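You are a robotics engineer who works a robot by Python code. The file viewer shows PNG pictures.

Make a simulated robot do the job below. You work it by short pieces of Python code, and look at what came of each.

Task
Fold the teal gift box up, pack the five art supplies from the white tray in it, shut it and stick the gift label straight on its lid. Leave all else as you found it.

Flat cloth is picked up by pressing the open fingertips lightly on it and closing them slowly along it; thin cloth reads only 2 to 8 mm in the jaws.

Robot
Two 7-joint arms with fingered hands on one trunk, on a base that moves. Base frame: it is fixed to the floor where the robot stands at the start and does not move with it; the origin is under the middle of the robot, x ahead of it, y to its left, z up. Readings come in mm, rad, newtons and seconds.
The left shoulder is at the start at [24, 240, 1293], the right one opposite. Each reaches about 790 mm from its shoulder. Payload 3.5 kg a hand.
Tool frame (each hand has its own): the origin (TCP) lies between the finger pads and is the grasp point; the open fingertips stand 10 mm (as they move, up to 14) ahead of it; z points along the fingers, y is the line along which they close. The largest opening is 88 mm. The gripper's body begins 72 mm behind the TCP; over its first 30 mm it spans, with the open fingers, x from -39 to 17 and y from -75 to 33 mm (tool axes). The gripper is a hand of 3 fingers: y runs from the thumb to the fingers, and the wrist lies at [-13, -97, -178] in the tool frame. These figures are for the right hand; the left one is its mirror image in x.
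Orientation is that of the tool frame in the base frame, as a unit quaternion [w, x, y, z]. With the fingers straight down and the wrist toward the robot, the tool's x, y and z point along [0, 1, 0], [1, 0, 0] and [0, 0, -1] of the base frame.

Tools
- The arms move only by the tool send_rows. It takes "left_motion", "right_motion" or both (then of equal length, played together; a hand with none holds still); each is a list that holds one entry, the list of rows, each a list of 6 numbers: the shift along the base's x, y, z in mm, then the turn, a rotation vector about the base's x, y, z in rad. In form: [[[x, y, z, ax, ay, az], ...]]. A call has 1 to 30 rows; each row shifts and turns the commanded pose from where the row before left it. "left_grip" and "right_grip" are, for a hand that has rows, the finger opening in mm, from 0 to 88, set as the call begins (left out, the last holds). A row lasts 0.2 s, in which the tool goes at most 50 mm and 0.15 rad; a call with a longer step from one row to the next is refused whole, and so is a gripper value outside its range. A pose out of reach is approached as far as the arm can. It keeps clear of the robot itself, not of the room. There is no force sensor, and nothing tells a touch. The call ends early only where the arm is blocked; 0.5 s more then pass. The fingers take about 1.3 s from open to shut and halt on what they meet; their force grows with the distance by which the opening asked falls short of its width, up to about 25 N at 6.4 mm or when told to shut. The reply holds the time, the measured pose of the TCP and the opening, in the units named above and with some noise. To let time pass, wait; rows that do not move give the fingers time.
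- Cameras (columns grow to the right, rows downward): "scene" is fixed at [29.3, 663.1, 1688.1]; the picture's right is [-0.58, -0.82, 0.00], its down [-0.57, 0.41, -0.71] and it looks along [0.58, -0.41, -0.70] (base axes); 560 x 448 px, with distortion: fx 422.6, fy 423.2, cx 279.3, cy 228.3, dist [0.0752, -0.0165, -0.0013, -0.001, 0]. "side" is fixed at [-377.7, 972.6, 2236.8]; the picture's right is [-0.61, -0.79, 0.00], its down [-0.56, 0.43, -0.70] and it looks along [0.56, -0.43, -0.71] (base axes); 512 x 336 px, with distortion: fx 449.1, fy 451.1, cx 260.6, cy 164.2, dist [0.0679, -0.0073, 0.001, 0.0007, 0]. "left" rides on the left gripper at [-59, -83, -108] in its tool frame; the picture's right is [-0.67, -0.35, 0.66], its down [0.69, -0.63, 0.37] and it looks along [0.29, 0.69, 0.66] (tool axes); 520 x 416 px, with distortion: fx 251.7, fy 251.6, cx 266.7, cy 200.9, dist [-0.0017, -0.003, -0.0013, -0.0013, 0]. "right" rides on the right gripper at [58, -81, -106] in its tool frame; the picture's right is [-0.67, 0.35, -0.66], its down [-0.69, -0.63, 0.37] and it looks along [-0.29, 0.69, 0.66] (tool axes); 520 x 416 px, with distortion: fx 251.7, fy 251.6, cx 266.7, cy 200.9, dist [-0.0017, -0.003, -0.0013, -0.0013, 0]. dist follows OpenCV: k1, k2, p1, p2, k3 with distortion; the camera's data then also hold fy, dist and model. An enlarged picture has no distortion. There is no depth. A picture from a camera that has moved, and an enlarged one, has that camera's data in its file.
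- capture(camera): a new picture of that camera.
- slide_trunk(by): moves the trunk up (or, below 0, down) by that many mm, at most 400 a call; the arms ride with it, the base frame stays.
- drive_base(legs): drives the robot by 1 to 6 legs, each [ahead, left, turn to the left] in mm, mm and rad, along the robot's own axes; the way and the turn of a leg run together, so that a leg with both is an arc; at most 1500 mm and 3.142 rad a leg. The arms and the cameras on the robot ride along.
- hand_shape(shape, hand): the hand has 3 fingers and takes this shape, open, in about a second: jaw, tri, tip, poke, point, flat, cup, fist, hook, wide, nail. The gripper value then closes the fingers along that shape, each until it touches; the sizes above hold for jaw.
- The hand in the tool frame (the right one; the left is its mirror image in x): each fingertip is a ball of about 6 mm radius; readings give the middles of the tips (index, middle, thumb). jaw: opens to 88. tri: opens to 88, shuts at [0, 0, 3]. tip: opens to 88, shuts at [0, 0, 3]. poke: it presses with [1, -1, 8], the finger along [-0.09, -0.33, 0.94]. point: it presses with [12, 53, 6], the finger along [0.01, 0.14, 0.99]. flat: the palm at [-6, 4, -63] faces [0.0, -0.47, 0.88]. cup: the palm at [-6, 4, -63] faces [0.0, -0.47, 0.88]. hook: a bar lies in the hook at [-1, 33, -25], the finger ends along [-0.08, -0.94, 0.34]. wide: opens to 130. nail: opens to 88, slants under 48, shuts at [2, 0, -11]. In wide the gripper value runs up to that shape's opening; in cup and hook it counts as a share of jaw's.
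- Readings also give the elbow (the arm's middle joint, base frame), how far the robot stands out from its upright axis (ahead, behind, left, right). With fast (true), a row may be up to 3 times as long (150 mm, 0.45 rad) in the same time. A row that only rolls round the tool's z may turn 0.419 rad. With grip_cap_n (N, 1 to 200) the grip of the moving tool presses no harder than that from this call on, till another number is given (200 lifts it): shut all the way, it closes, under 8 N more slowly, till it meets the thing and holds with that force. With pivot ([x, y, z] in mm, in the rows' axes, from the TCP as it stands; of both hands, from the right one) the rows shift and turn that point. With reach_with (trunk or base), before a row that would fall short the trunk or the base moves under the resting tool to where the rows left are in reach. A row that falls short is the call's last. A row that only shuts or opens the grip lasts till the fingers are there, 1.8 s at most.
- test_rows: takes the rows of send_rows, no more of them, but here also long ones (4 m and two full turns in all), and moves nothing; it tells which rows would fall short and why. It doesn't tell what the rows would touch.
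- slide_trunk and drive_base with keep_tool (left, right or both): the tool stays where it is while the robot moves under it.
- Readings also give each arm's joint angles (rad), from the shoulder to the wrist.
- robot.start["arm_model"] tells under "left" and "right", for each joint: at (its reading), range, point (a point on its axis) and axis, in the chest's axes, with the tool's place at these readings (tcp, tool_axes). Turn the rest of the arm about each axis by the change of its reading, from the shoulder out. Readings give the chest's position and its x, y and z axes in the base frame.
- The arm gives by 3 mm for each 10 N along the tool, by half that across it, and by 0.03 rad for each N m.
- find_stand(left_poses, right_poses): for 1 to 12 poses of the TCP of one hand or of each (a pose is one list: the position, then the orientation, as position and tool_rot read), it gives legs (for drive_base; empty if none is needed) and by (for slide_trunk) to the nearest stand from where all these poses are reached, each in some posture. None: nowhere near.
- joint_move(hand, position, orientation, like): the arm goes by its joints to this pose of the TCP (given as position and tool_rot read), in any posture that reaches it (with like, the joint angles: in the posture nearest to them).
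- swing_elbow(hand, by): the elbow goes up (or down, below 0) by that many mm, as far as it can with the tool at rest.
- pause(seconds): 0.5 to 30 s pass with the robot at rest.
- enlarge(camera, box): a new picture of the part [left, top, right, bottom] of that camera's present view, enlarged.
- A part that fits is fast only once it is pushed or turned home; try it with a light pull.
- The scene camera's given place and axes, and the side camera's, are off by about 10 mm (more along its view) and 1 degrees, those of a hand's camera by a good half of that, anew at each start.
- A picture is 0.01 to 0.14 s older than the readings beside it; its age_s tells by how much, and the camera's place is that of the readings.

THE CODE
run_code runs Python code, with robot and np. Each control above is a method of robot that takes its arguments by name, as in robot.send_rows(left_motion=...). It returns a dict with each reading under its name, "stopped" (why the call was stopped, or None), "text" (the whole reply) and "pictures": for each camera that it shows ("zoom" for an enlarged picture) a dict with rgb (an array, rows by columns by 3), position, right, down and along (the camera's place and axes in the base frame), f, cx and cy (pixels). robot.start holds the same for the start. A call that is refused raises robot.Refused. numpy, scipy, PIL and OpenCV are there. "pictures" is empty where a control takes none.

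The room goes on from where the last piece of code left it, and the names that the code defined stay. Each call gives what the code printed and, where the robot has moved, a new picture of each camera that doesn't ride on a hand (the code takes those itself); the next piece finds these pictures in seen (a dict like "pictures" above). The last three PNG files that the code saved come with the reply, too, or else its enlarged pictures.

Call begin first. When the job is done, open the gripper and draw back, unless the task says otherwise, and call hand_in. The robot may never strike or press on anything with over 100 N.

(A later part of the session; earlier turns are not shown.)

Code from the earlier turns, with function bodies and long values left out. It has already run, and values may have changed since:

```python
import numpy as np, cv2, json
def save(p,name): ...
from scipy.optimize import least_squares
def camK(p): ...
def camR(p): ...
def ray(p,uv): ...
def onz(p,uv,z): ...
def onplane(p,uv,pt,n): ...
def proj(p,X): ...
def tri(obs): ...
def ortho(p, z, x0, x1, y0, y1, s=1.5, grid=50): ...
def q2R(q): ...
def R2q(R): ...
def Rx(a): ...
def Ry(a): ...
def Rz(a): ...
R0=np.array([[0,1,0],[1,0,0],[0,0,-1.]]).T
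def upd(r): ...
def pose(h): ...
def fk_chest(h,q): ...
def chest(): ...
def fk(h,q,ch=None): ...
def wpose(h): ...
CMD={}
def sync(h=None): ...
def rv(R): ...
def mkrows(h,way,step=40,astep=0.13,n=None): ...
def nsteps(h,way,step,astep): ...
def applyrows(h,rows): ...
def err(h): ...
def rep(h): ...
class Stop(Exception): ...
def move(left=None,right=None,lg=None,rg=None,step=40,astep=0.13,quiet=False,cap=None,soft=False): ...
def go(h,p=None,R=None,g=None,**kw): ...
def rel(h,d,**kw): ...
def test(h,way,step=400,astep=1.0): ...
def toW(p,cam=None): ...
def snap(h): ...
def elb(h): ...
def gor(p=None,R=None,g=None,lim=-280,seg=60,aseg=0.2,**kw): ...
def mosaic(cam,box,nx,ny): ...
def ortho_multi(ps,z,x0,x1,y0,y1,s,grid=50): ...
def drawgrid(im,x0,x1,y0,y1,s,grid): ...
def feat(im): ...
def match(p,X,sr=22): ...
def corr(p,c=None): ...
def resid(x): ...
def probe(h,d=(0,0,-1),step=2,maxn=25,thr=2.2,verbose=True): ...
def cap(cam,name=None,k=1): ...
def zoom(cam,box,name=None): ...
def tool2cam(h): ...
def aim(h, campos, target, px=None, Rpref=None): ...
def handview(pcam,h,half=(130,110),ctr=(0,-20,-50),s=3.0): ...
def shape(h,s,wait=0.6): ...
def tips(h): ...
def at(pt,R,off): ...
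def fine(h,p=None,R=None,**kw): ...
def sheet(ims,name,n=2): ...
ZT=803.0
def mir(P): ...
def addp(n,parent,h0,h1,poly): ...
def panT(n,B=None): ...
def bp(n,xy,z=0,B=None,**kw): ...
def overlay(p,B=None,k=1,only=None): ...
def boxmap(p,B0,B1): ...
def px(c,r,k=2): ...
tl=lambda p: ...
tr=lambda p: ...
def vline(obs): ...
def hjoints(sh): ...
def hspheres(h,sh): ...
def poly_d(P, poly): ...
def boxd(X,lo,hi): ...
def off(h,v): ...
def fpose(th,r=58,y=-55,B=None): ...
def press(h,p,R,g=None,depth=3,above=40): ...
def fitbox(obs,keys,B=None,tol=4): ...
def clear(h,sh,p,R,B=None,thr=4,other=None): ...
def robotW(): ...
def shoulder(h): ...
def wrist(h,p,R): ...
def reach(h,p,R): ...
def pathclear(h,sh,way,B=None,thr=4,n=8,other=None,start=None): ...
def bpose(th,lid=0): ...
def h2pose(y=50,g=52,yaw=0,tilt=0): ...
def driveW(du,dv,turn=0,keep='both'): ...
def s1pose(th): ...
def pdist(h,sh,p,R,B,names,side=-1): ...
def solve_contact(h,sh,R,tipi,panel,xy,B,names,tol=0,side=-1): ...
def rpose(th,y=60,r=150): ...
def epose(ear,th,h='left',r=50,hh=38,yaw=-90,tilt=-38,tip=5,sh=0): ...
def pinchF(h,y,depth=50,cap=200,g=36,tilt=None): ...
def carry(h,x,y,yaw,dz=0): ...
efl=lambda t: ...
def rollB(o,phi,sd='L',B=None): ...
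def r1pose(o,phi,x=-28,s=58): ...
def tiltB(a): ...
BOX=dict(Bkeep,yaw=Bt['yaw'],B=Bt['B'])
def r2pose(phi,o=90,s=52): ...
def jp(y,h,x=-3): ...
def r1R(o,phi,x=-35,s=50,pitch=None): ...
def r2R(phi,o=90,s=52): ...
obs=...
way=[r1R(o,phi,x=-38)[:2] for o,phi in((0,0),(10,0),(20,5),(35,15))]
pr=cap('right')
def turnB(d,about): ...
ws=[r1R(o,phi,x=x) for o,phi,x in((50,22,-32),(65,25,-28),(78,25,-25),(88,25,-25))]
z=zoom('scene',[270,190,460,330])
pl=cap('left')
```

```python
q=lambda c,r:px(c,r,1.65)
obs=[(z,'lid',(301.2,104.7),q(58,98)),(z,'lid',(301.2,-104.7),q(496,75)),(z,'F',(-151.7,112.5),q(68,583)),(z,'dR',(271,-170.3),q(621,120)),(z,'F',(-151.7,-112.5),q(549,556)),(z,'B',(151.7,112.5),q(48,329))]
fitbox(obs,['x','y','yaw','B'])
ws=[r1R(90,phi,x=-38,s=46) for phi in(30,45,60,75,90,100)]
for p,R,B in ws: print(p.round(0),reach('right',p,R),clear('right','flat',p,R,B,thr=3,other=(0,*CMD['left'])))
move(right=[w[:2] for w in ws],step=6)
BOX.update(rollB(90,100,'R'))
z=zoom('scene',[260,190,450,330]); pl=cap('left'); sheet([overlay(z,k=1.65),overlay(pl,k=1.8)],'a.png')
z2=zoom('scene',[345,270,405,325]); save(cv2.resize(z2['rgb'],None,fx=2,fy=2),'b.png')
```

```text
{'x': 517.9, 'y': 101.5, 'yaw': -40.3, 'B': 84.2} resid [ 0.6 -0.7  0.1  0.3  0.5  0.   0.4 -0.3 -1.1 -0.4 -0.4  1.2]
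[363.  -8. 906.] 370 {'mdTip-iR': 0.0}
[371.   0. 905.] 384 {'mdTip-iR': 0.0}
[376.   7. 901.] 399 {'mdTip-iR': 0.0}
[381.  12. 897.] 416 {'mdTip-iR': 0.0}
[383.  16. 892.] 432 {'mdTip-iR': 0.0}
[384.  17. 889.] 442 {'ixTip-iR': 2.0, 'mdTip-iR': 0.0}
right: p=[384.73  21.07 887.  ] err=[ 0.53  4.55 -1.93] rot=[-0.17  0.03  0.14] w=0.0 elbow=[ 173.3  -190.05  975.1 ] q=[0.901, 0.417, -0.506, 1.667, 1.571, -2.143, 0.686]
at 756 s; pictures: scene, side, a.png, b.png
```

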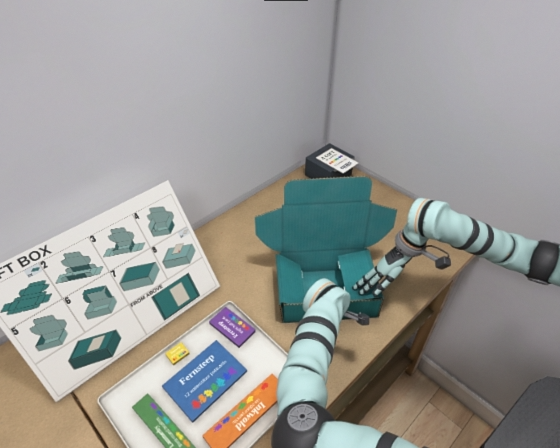

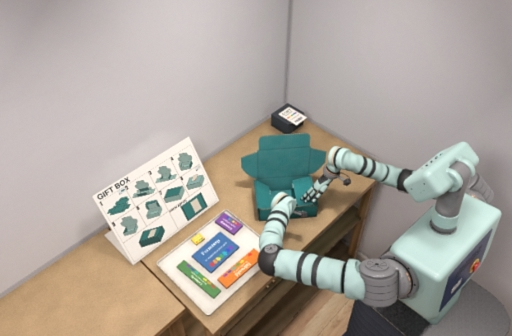

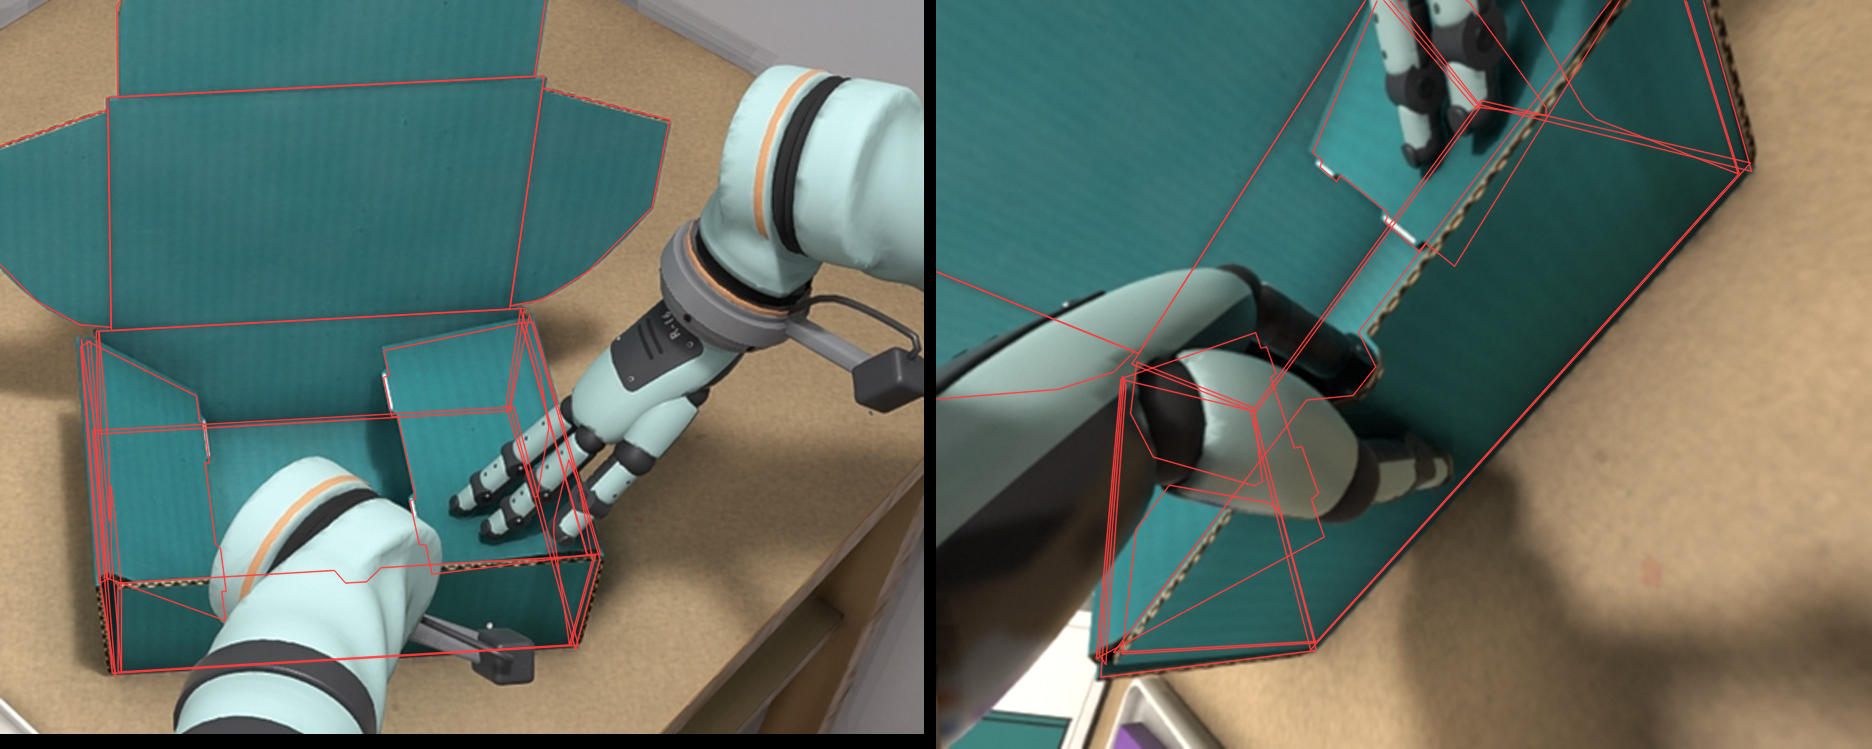

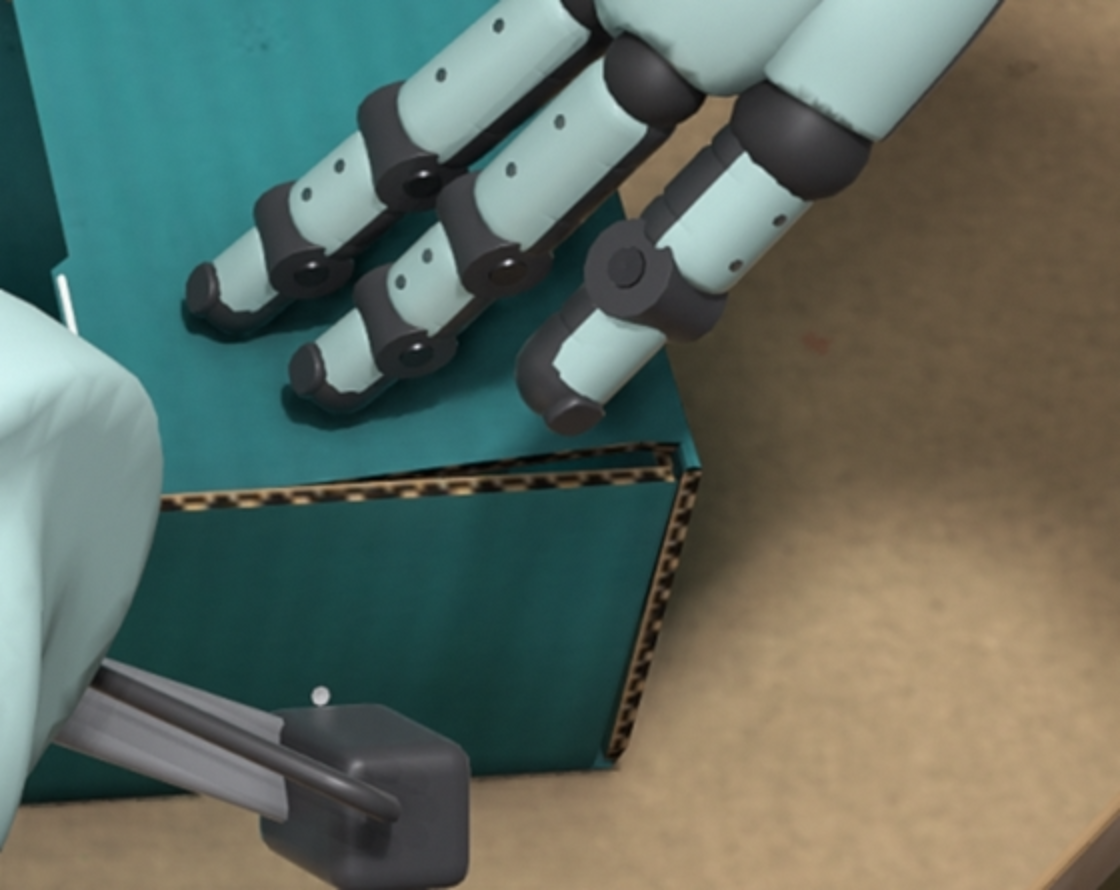

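```python
ws=[r2R(phi) for phi in(108,116,125,135,145,153,160)]
for p,R,B in ws: print(p.round(0),reach('right',p,R),clear('right','flat',p,R,B,thr=3,other=(0,*CMD['left'])))
t=test('right',[w[:2] for w in ws]); print(t[:300])
if t.startswith('every'):
    move(right=[w[:2] for w in ws],step=6)
    BOX.update(rollB(90,160,'R'))
    z=zoom('scene',[260,190,450,330]); pr=cap('right'); sheet([overlay(z,k=1.65),overlay(pr,k=1.8)],'a.png')
    z2=zoom('scene',[345,270,405,325]); save(cv2.resize(z2['rgb'],None,fx=2,fy=2),'b.png')
```

```text
[399.  12. 888.] 464 {'ixTip-iR': 1.4, 'mdTip-iR': -0.0}
[406.   6. 887.] 482 {'ixTip-iR': 0.8, 'mdTip-iR': 0.0}
[414.  -1. 888.] 503 {'ixTip-iR': 0.1, 'mdTip-iR': -0.0}
[414.  -1. 889.] 520 {'ixTip-iR': 0.0, 'mdTip-iR': 0.6}
[414.  -1. 890.] 537 {'ixTip-iR': -0.0, 'mdTip-iR': 1.3}
[413.  -2. 891.] 547 {'ixTip-iR': 0.0, 'mdTip-iR': 2.1}
[412.  -3. 891.] 555 {'ix2-iR': 3.0, 'ixTip-iR': -0.0, 'mdTip-iR': 2.7}
every row is in reach
right fingertips at the last pose, as now bent (base frame): [[431.0, 122.0, 837.0], [450.0, 119.0, 828.0], [409.0, 135.0, 875.0]]
right: p=[413.38   1.86 888.1 ] err=[ 1.41  5.17 -3.07] rot=[0.4 0.2 0.4] w=80.5 elbow=[ 235.06 -105.67 1062.3 ] q=[1.299, 0.257, -0.77, 0.925, 1.911, -2.529, 0.808]
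at 759 s; pictures: scene, side, a.png, b.png
```

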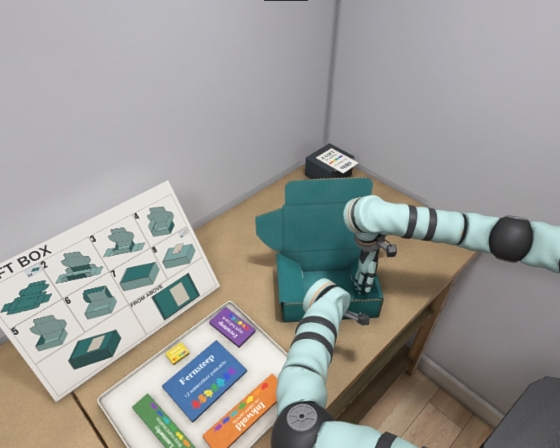

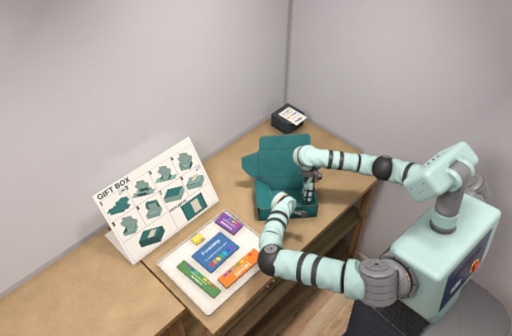

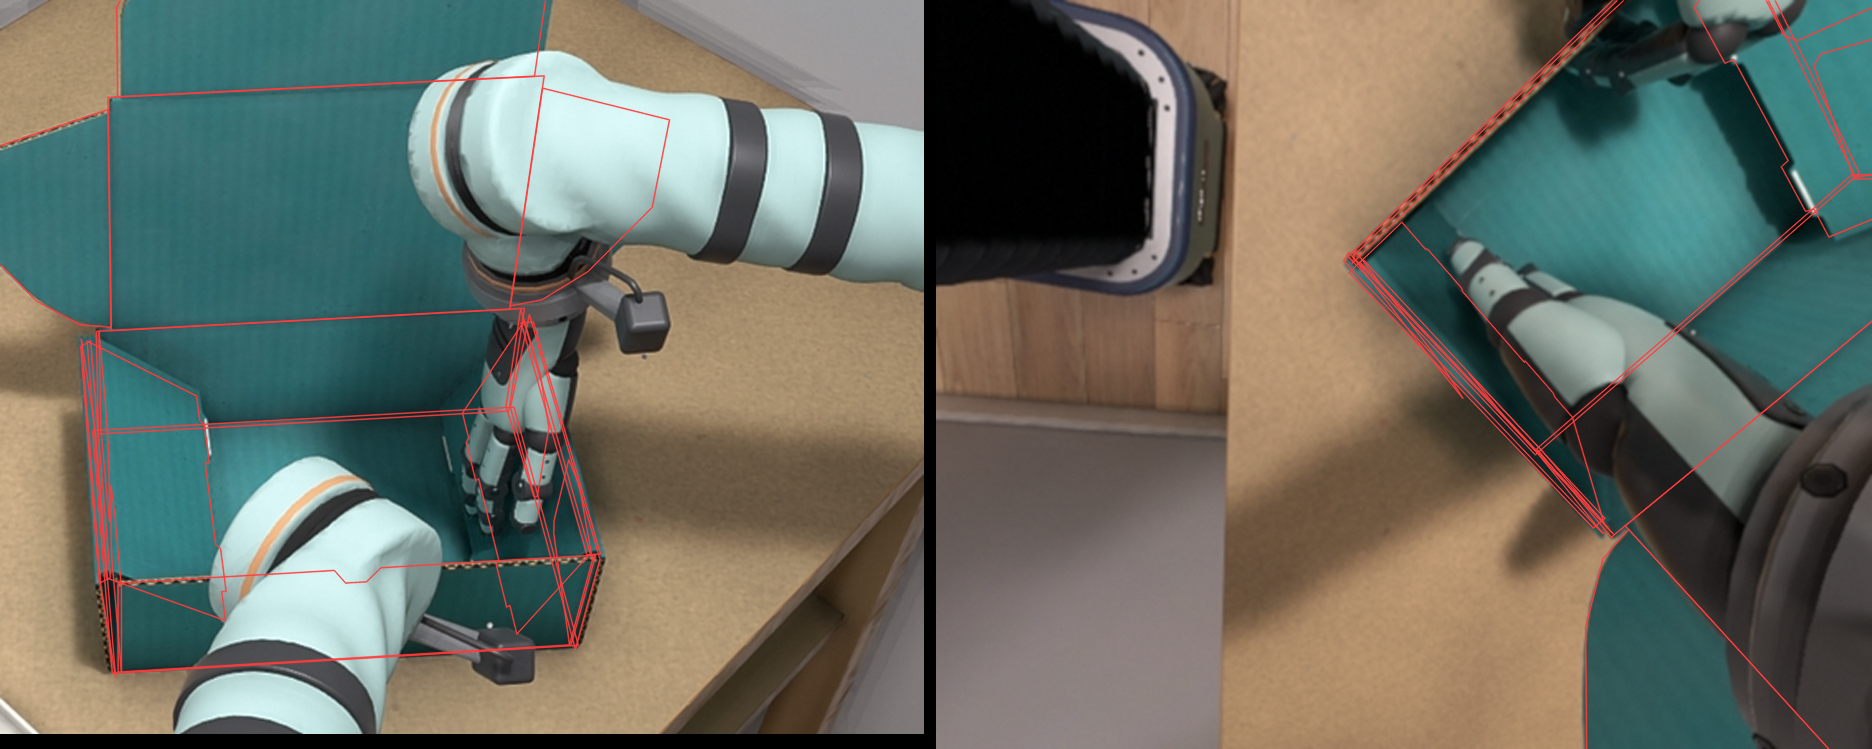

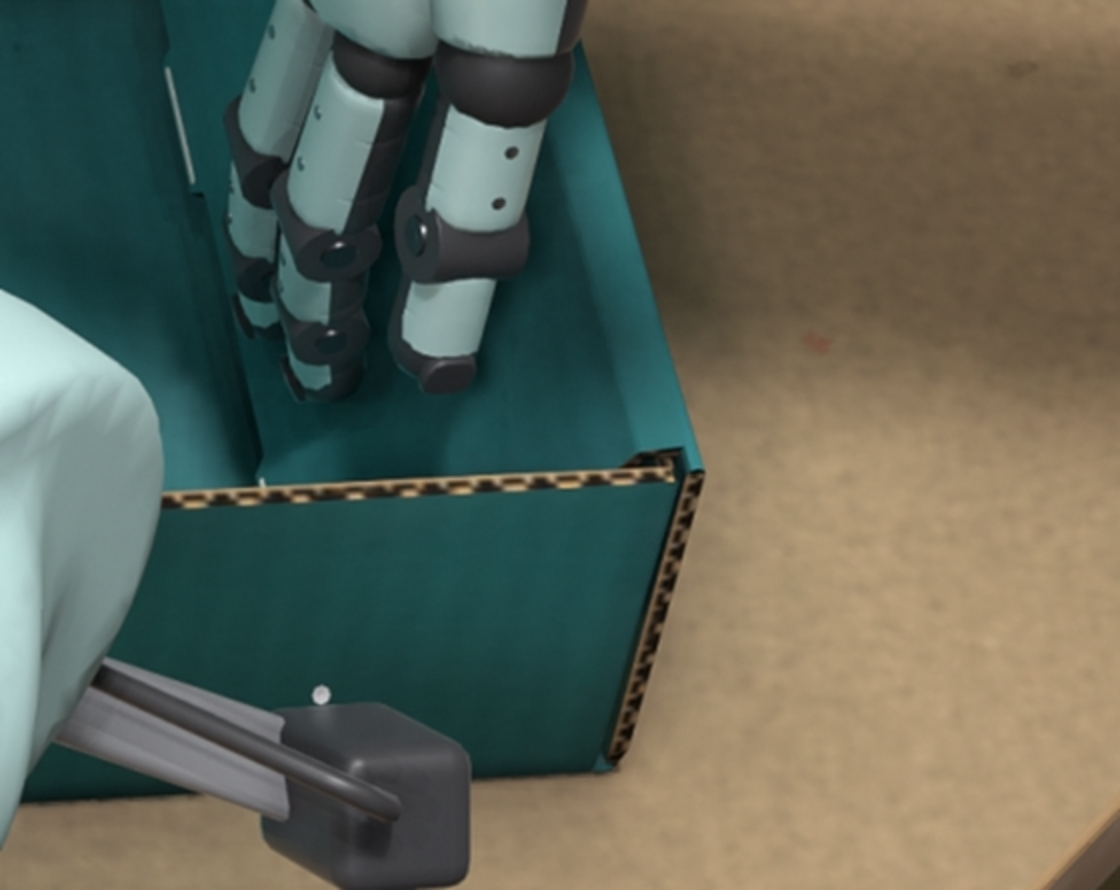

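```python
sync('right'); p,R,B=r2R(162); go('right',p,R,step=3)
z2=zoom('scene',[345,270,405,325]); save(cv2.resize(z2['rgb'],None,fx=2,fy=2),'b.png')
ey=Rz(BOX['yaw'])@np.array([0,1,0.]); ex=Rz(BOX['yaw'])@np.array([1,0,0.])
ws=[r2R(phi) for phi in(145,125,112)]
move(right=[w[:2] for w in ws],step=10)
go('right',CMD['right'][0]+[0,0,65]-ey*15)
BOX.update(oR=88,sR=60,iR=60)
z=zoom('scene',[260,190,450,330]); pr=cap('right'); sheet([overlay(z,k=1.65),overlay(pr,k=1.8)],'a.png')
```

```text
right: p=[411.94  -4.7  892.1 ] err=[ 0.22 -1.09  0.69] rot=[-0.17 -0.32 -0.04] w=80.5 elbow=[ 235.71 -114.38 1065.8 ] q=[1.319, 0.286, -0.827, 0.937, 1.965, -2.527, 0.833]
right: p=[403.61   7.96 888.  ] err=[ 0.72 -1.35  0.56] rot=[-0.6  -0.06 -0.15] w=80.5 elbow=[ 194.31 -189.12 1006.9 ] q=[1.028, 0.452, -0.607, 1.506, 1.667, -2.164, 0.705]
right: p=[393.3   -3.47 952.2 ] err=[ 0.1  -1.34 -0.24] rot=[-0.7  -0.01 -0.15] w=80.5 elbow=[ 210.24 -211.9  1048.7 ] q=[1.143, 0.572, -0.634, 1.604, 1.916, -2.271, 0.871]
at 763 s; pictures: scene, side, b.png, a.png
```

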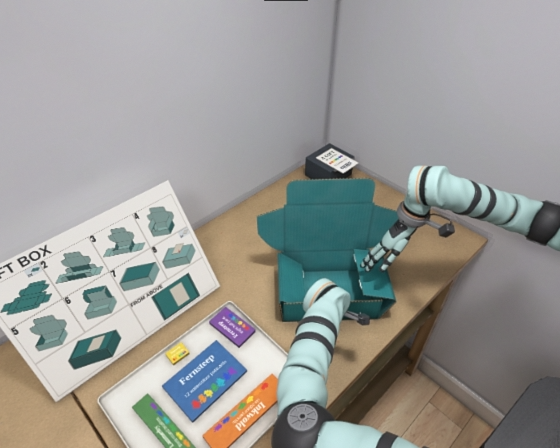

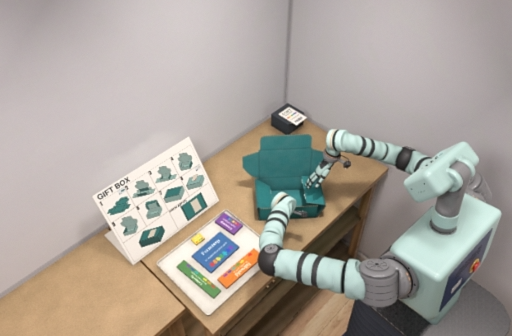

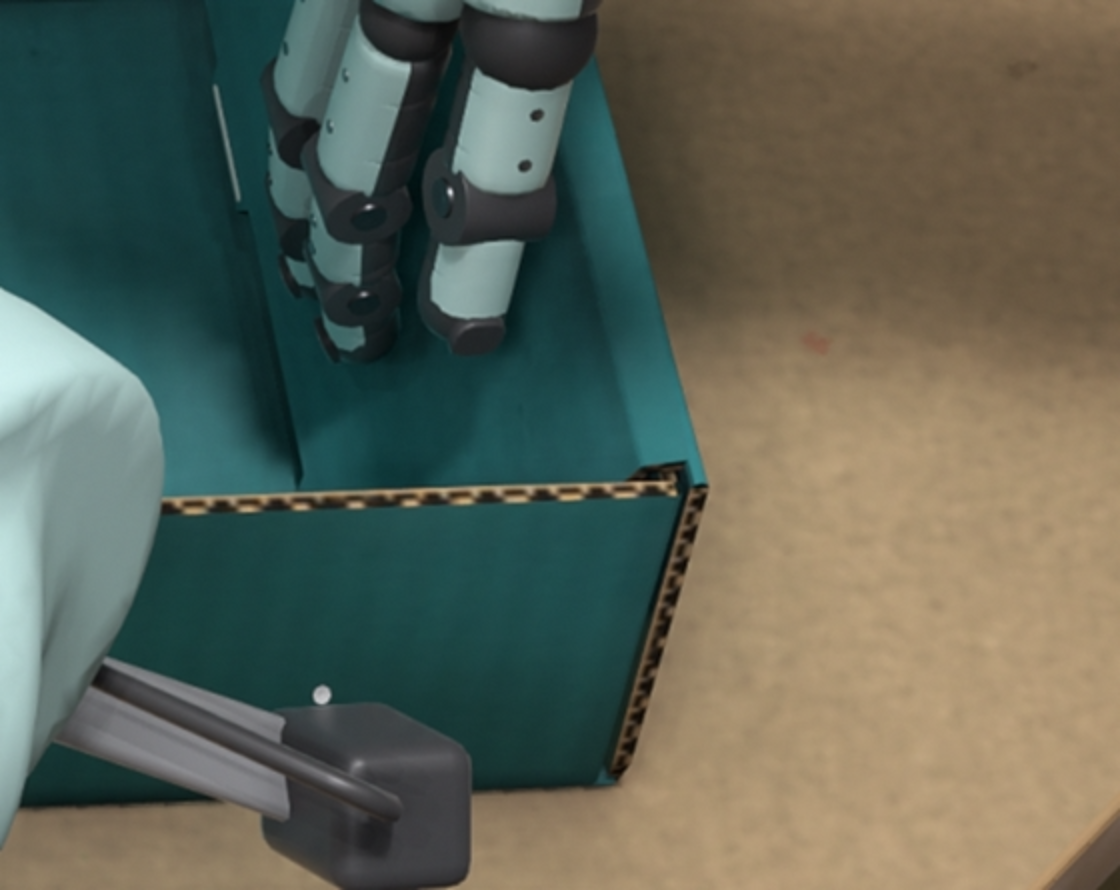

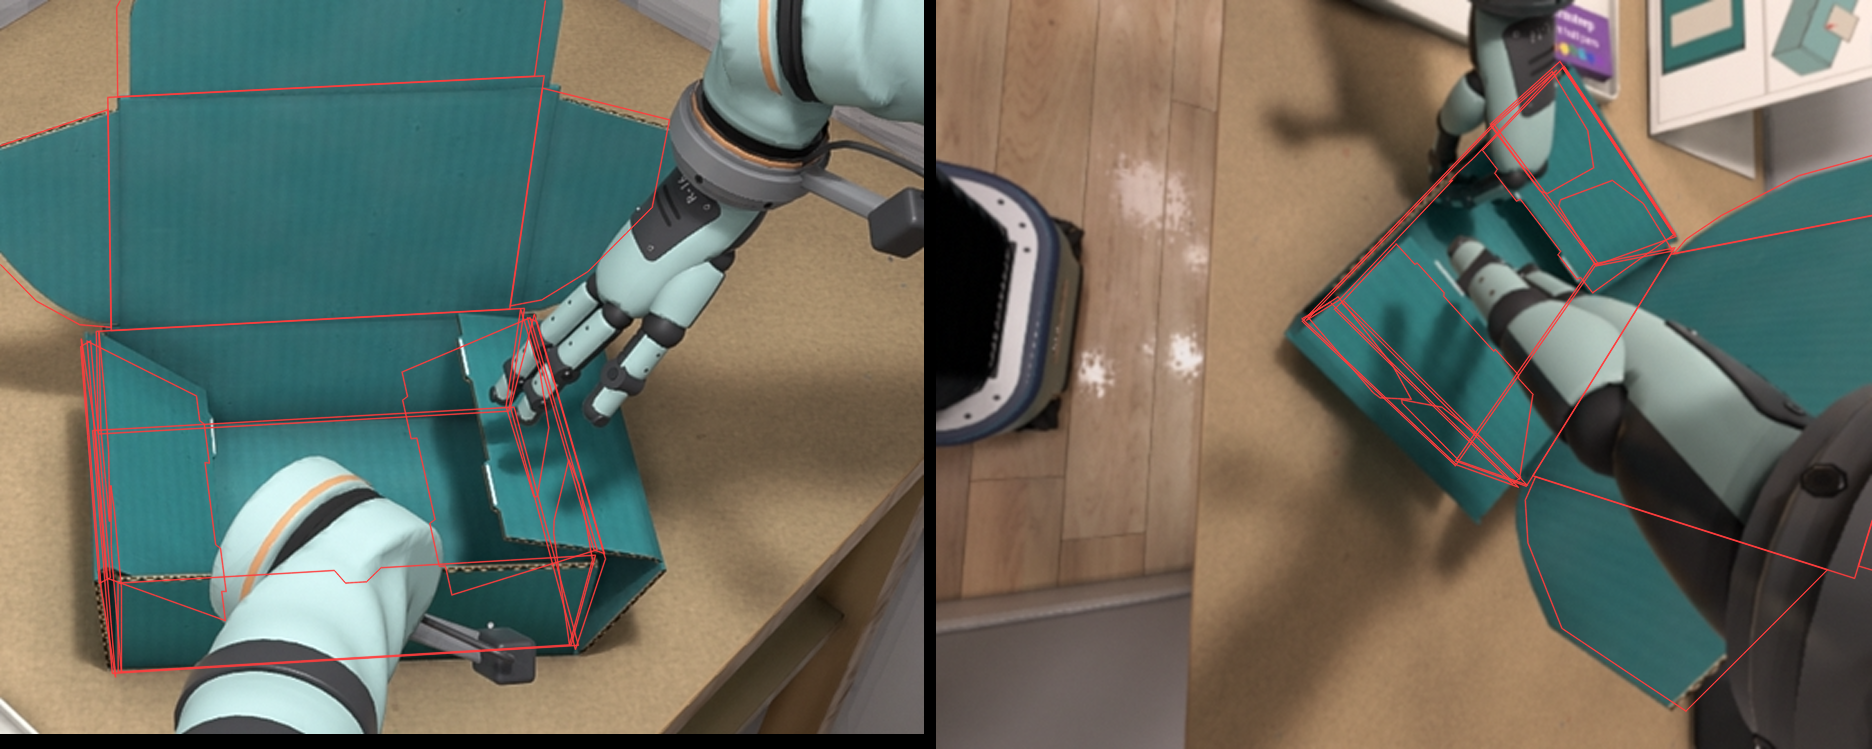

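```python
Rj=Rz(BOX['yaw']+90)@Ry(-5)@R0
gor(bp('base',(-10,-150))+[0,0,150],Rj); shape('right','jaw'); go('right',g=10,quiet=True)
z=zoom('scene',[260,190,450,330]); z2=zoom('scene',[350,268,410,323]); pr=cap('right')
BOX.update(oR=65,sR=55,iR=45)
save(overlay(z,k=2),'a.png'); save(overlay(z2,k=2),'b.png'); save(overlay(pr,k=2),'c.png')
```

```text
right: p=[412.27  -7.08 953.5 ] err=[-0.99 -0.65  0.5 ] rot=[-0.42  0.18 -0.28] w=80.5 elbow=[ 146.04 -226.03  963.7 ] q=[0.78, 0.48, -0.23, 1.836, 1.522, -1.868, 0.412]
at 770 s; pictures: scene, side, a.png, b.png, c.png
```

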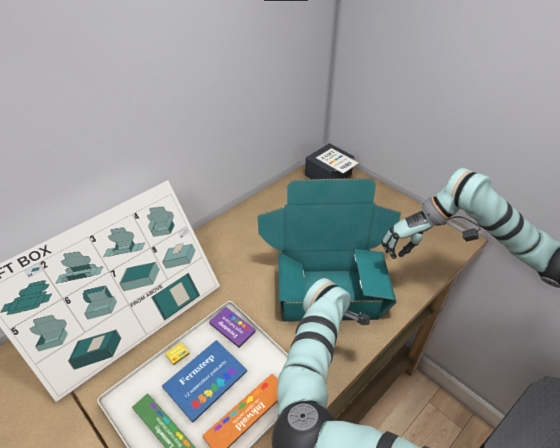

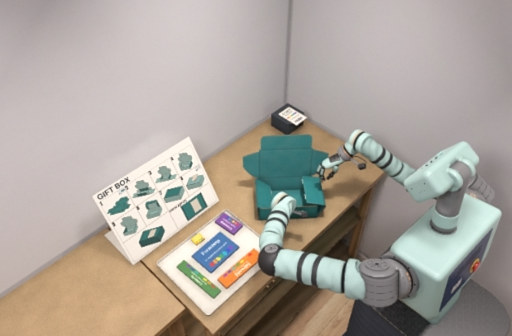

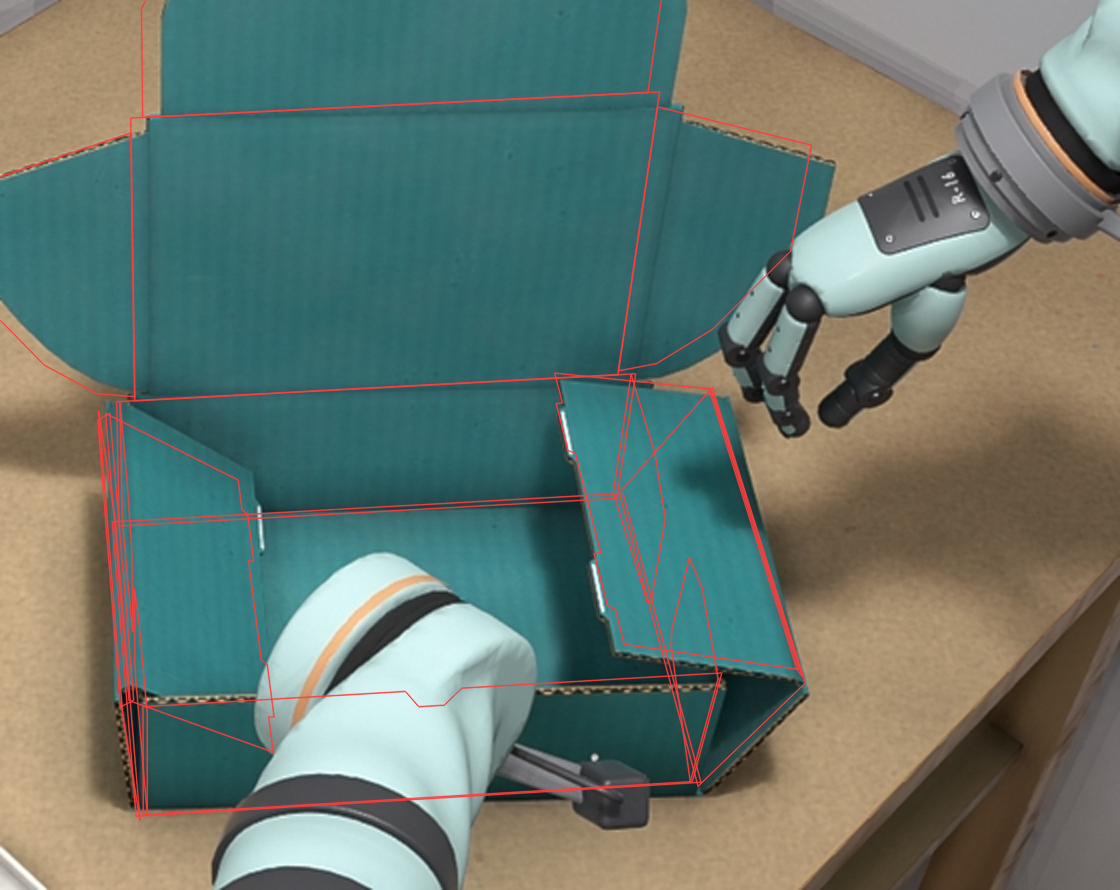

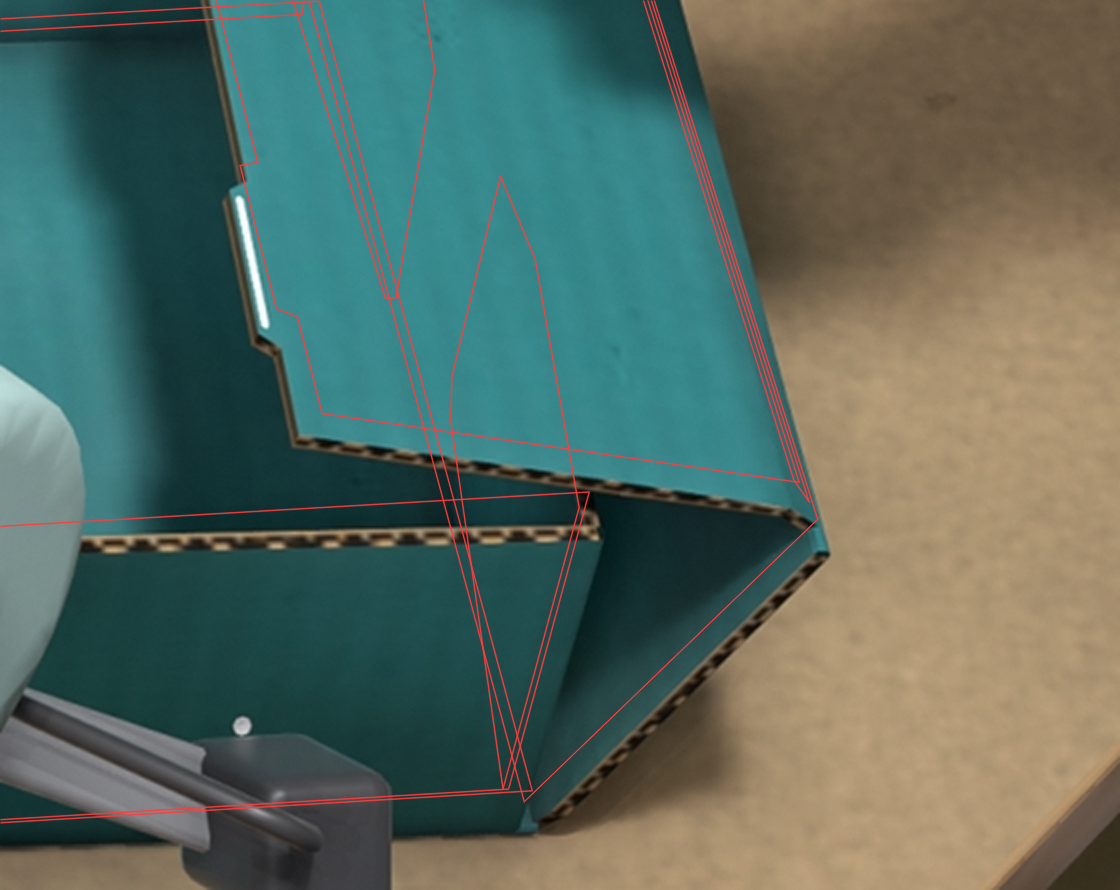

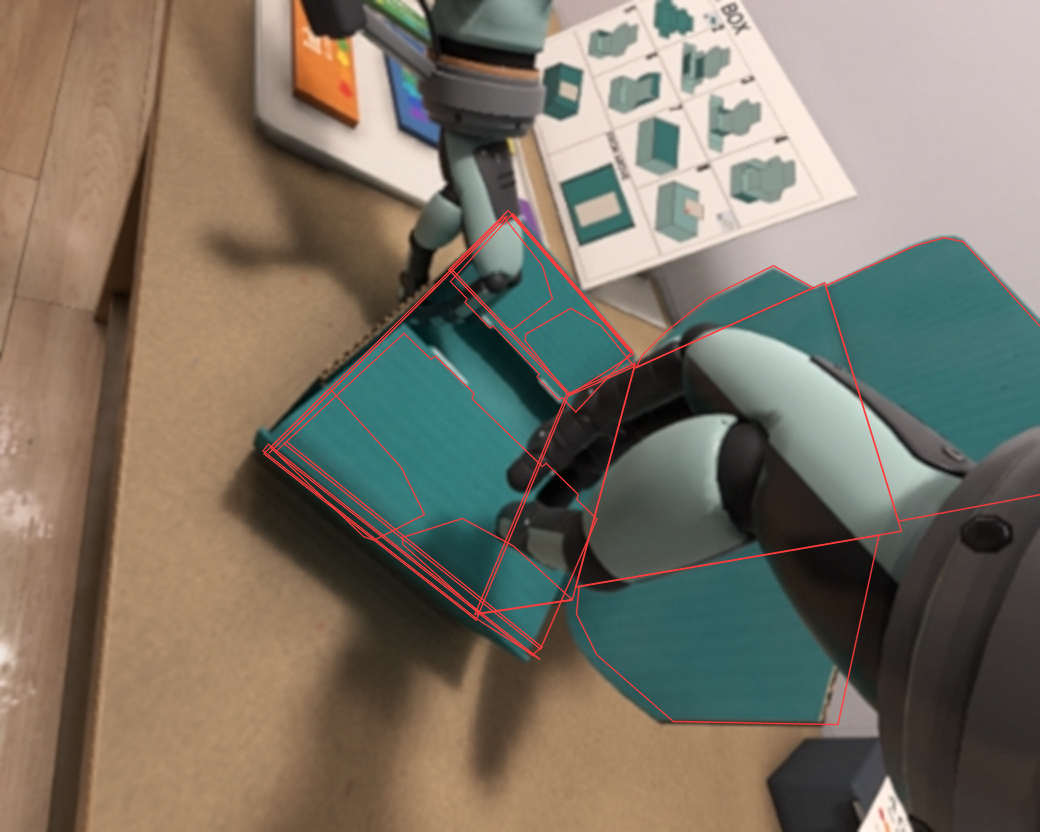

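```python
def fitbox(obs,keys,B=None,tol=4,upd_=True):
    B=dict(BOX if B is None else B)
    def f(x):
        b=dict(B,**dict(zip(keys,x))); return np.concatenate([proj(o[0],bp(o[1],o[2][:2],o[2][2] if len(o[2])>2 else 0,B=b))-np.array(o[3]) for o in obs])
    s=least_squares(f,[B.get(k,ZT if k=='z' else 0) for k in keys]); res=dict(zip(keys,np.round(s.x,1).tolist()))
    print(res,'resid',np.round(s.fun,1))
    if abs(s.fun).max()>tol: raise Stop('bad fit')
    if upd_: BOX.update(res)
    return res
obs=[(z,'lid',(301.2,104.7),px(148,118)),(z,'lid',(301.2,-104.7),px(682,105)),(z,'dR',(271,-170.3),px(834,163)),(z,'B',(151.7,112.5),px(123,401)),
 (z2,'F',(-151.7,-112.5,-1.5),px(596,533)),(z2,'oR',(-78,-115.5,-1.5),px(537,830)),(z2,'oR',(-78,-190.5,-1.5),px(825,552)),(z2,'sR',(-74,-190.5,-1.5),px(816,528)),(z2,'sR',(-74,-197,-1.5),px(790,512)),(z2,'iR',(-71,-270,-1.5),px(296,442))]
fitbox(obs,['x','y','yaw','B','F','oR','sR','iR'],tol=7)
save(overlay(z2,k=2),'b.png'); save(overlay(pr,k=2),'c.png')
```

```text
{'x': 515.9, 'y': 99.9, 'yaw': -42.4, 'B': 85.6, 'F': 89.0, 'oR': 66.3, 'sR': 71.6, 'iR': 30.0} resid [-1.1  0.8 -1.3  0.7 -0.7 -0.2  2.9 -1.9  0.7 -0.2 -0.4 -0.1 -0.8  0.   0.5  0.4 -0.6 -0.2  0.7  0.4]
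at 770 s; pictures: b.png, c.png
```

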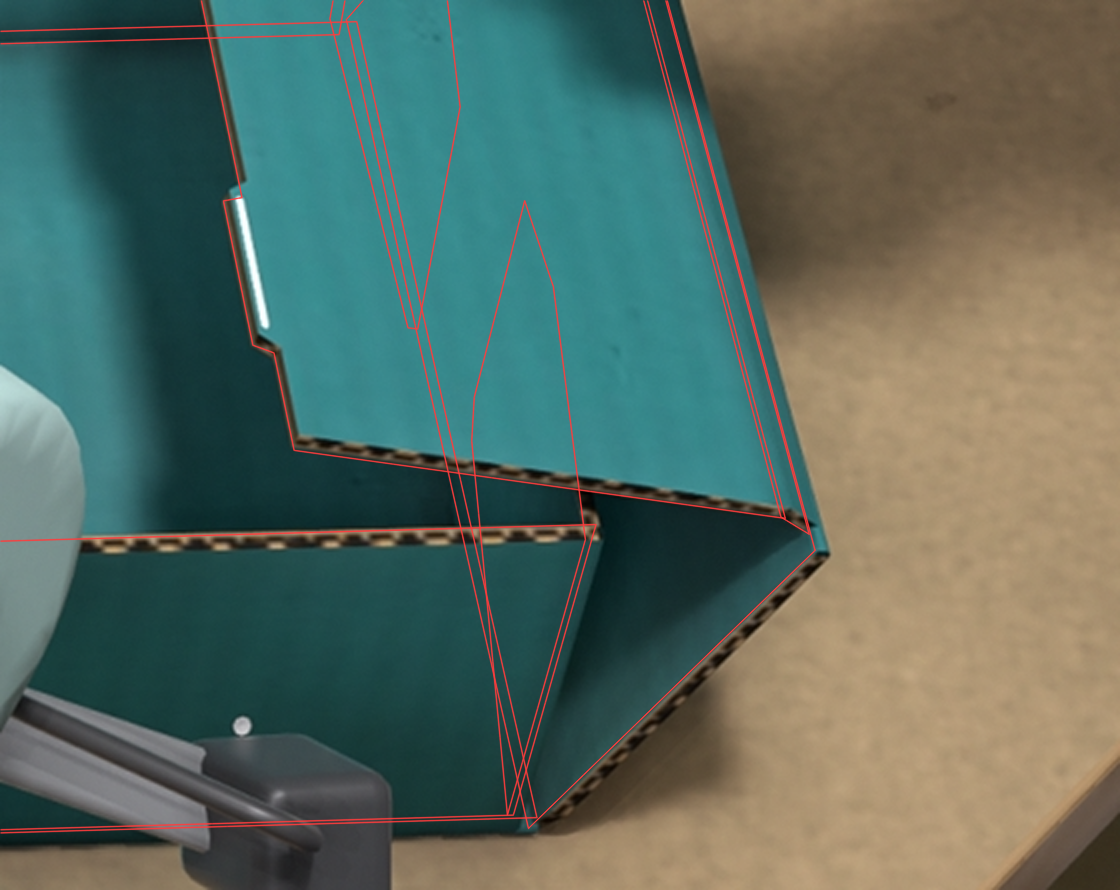

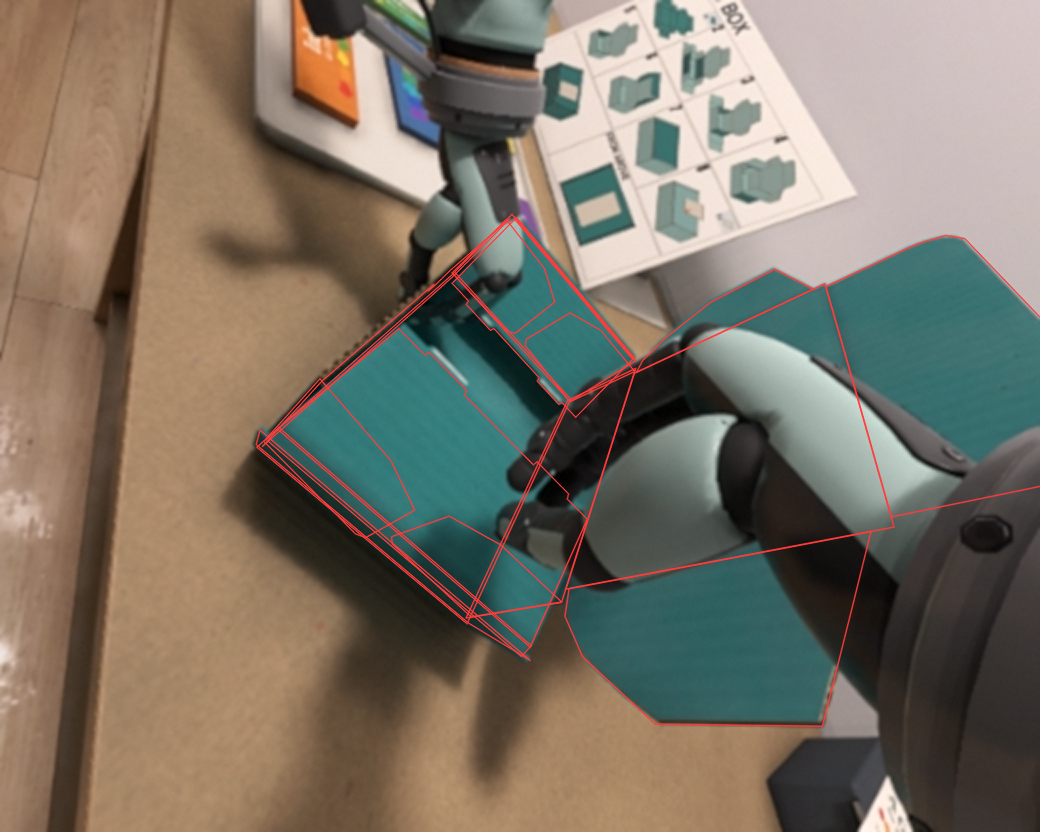

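```python
def jth(h,sd,yt,ht,tilt,g,x=-3):
    sy=1 if sd=='L' else -1
    R=Rz(BOX['yaw']-90*sy)@Ry(tilt)@R0
    return at(bp('base',(x,sy*yt))+[0,0,ht],R,off(h,hjoints(g)[2])),R
seq=[(170,95,-35,50,66,102),(160,58,-35,50,66,102),(150,56,-35,50,66,102),(137,56,-35,50,78,102),(124,56,-35,50,89,102),(124,54,-15,50,89,104),(124,48,0,50,89,125),(124,32,0,50,89,138),(124,24,0,36,89,153),(124,18,0,24,89,165),(124,16,0,14,89,174)]
for yt,ht,tl,g,o,phi in seq:
    p,R=jth('right','R',yt,ht,tl,g); B=dict(BOX,oR=o,sR=75,iR=phi-75)
    print(yt,ht,tl,g,p.round(0),reach('right',p,R),clear('right',g,p,R,B,thr=3,other=(0,*CMD['left'])))
```

```text
170 95 -35 50 [415.  -6. 918.] 387 {}
160 58 -35 50 [422.   1. 881.] 409 {}
150 56 -35 50 [429.   9. 879.] 415 {'thTip-oR': 0.6}
137 56 -35 50 [437.  18. 879.] 422 {'thTip-oR': 1.6}
124 56 -35 50 [446.  28. 879.] 430 {'thTip-eFR': -2.0, 'thTip-oR': -0.0}
124 54 -15 50 [450.  32. 868.] 443 {'thTip-eFR': -2.1, 'thTip-oR': 0.0, 'ixTip-iR': -2.8, 'mdTip-iR': -2.5}
124 48 0 50 [451.  33. 854.] 469 {'thTip-eFR': -2.2, 'thTip-oR': 0.1, 'ixTip-iR': -3.7, 'mdTip-iR': -3.3}
124 32 0 50 [451.  33. 838.] 474 {'th1-eFR': 0.9, 'thTip-eFR': -2.4, 'th1-oR': 2.5, 'thTip-oR': 0.4, 'thMeta-oR': 0.4, 'thMeta-sR': 1.0, 'ixTip-iR': -2.4, 'mdTip-iR': -1.8}
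124 24 0 36 [446.  28. 830.] 471 {'thTip-eFR': -2.5, 'thTip-oR': 0.6, 'ixTip-iR': -2.4, 'mdTip-iR': -1.5}
124 18 0 24 [441.  22. 823.] 468 {'thTip-eFR': -2.5, 'thTip-oR': 0.7, 'ix2-iR': 2.1, 'ixTip-iR': -4.6, 'mdTip-iR': -3.7}
124 16 0 14 [437.  18. 821.] 464 {'thTip-eFR': -2.6, 'thTip-oR': 0.7, 'ix2-iR': -1.1, 'ixTip-iR': -6.0, 'mdTip-iR': -5.7}
at 770 s; pictures: none, as the robot has not moved
```

```python
P=[jth('right','R',*s[:4]) for s in seq]
gor(*P[0],g=50); fine('right',*P[1]); 
move(right=P[2:5],step=7); sync('right')
move(right=P[4:8],step=6)
BOX.update(oR=89,sR=80,iR=60)
z=zoom('scene',[260,190,450,330]); z2=zoom('scene',[345,268,405,323]); pr=cap('right')
sheet([overlay(z,k=1.65),overlay(pr,k=1.8)],'a.png'); save(cv2.resize(z2['rgb'],None,fx=2,fy=2),'b.png')
def tipsB(h):
    T=panT('base'); return ((tips(h)-T[:3,3])@T[:3,:3]).round(1)
print(tipsB('right'))
```

```text
right: p=[414.29  -9.02 916.9 ] err=[-0.89 -3.06 -1.  ] rot=[-0.14  0.1  -0.74] w=49.2 elbow=[  43.87 -178.16  879.8 ] q=[0.394, 0.248, 0.009, 1.904, 1.375, -1.288, -0.271]
right: p=[419.25  -0.69 882.3 ] err=[-2.67 -2.12  1.4 ] rot=[-0.21  0.11 -0.23] w=49.2 elbow=[  34.74 -169.32  874.5 ] q=[0.374, 0.213, -0.012, 1.808, 1.372, -1.211, -0.412]
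right: p=[448.5   29.91 878.2 ] err=[ 2.31  1.89 -0.7 ] rot=[ 0.15  0.02 -0.09] w=49.7 elbow=[  63.51 -161.52  883.5 ] q=[0.463, 0.208, -0.094, 1.682, 1.312, -1.091, -0.433]
right: p=[449.43  31.28 836.4 ] err=[-1.55 -1.97 -1.18] rot=[-0.15 -0.05 -0.21] w=48.9 elbow=[ 138.15 -160.79  935.4 ] q=[0.754, 0.272, -0.314, 1.487, 1.171, -1.607, 0.145]
[[  -7.1  -64.5   30.6]
 [   5.9  -65.    29.8]
 [  -3.  -127.7   30.8]]
at 780 s; pictures: scene, side, a.png, b.png
```

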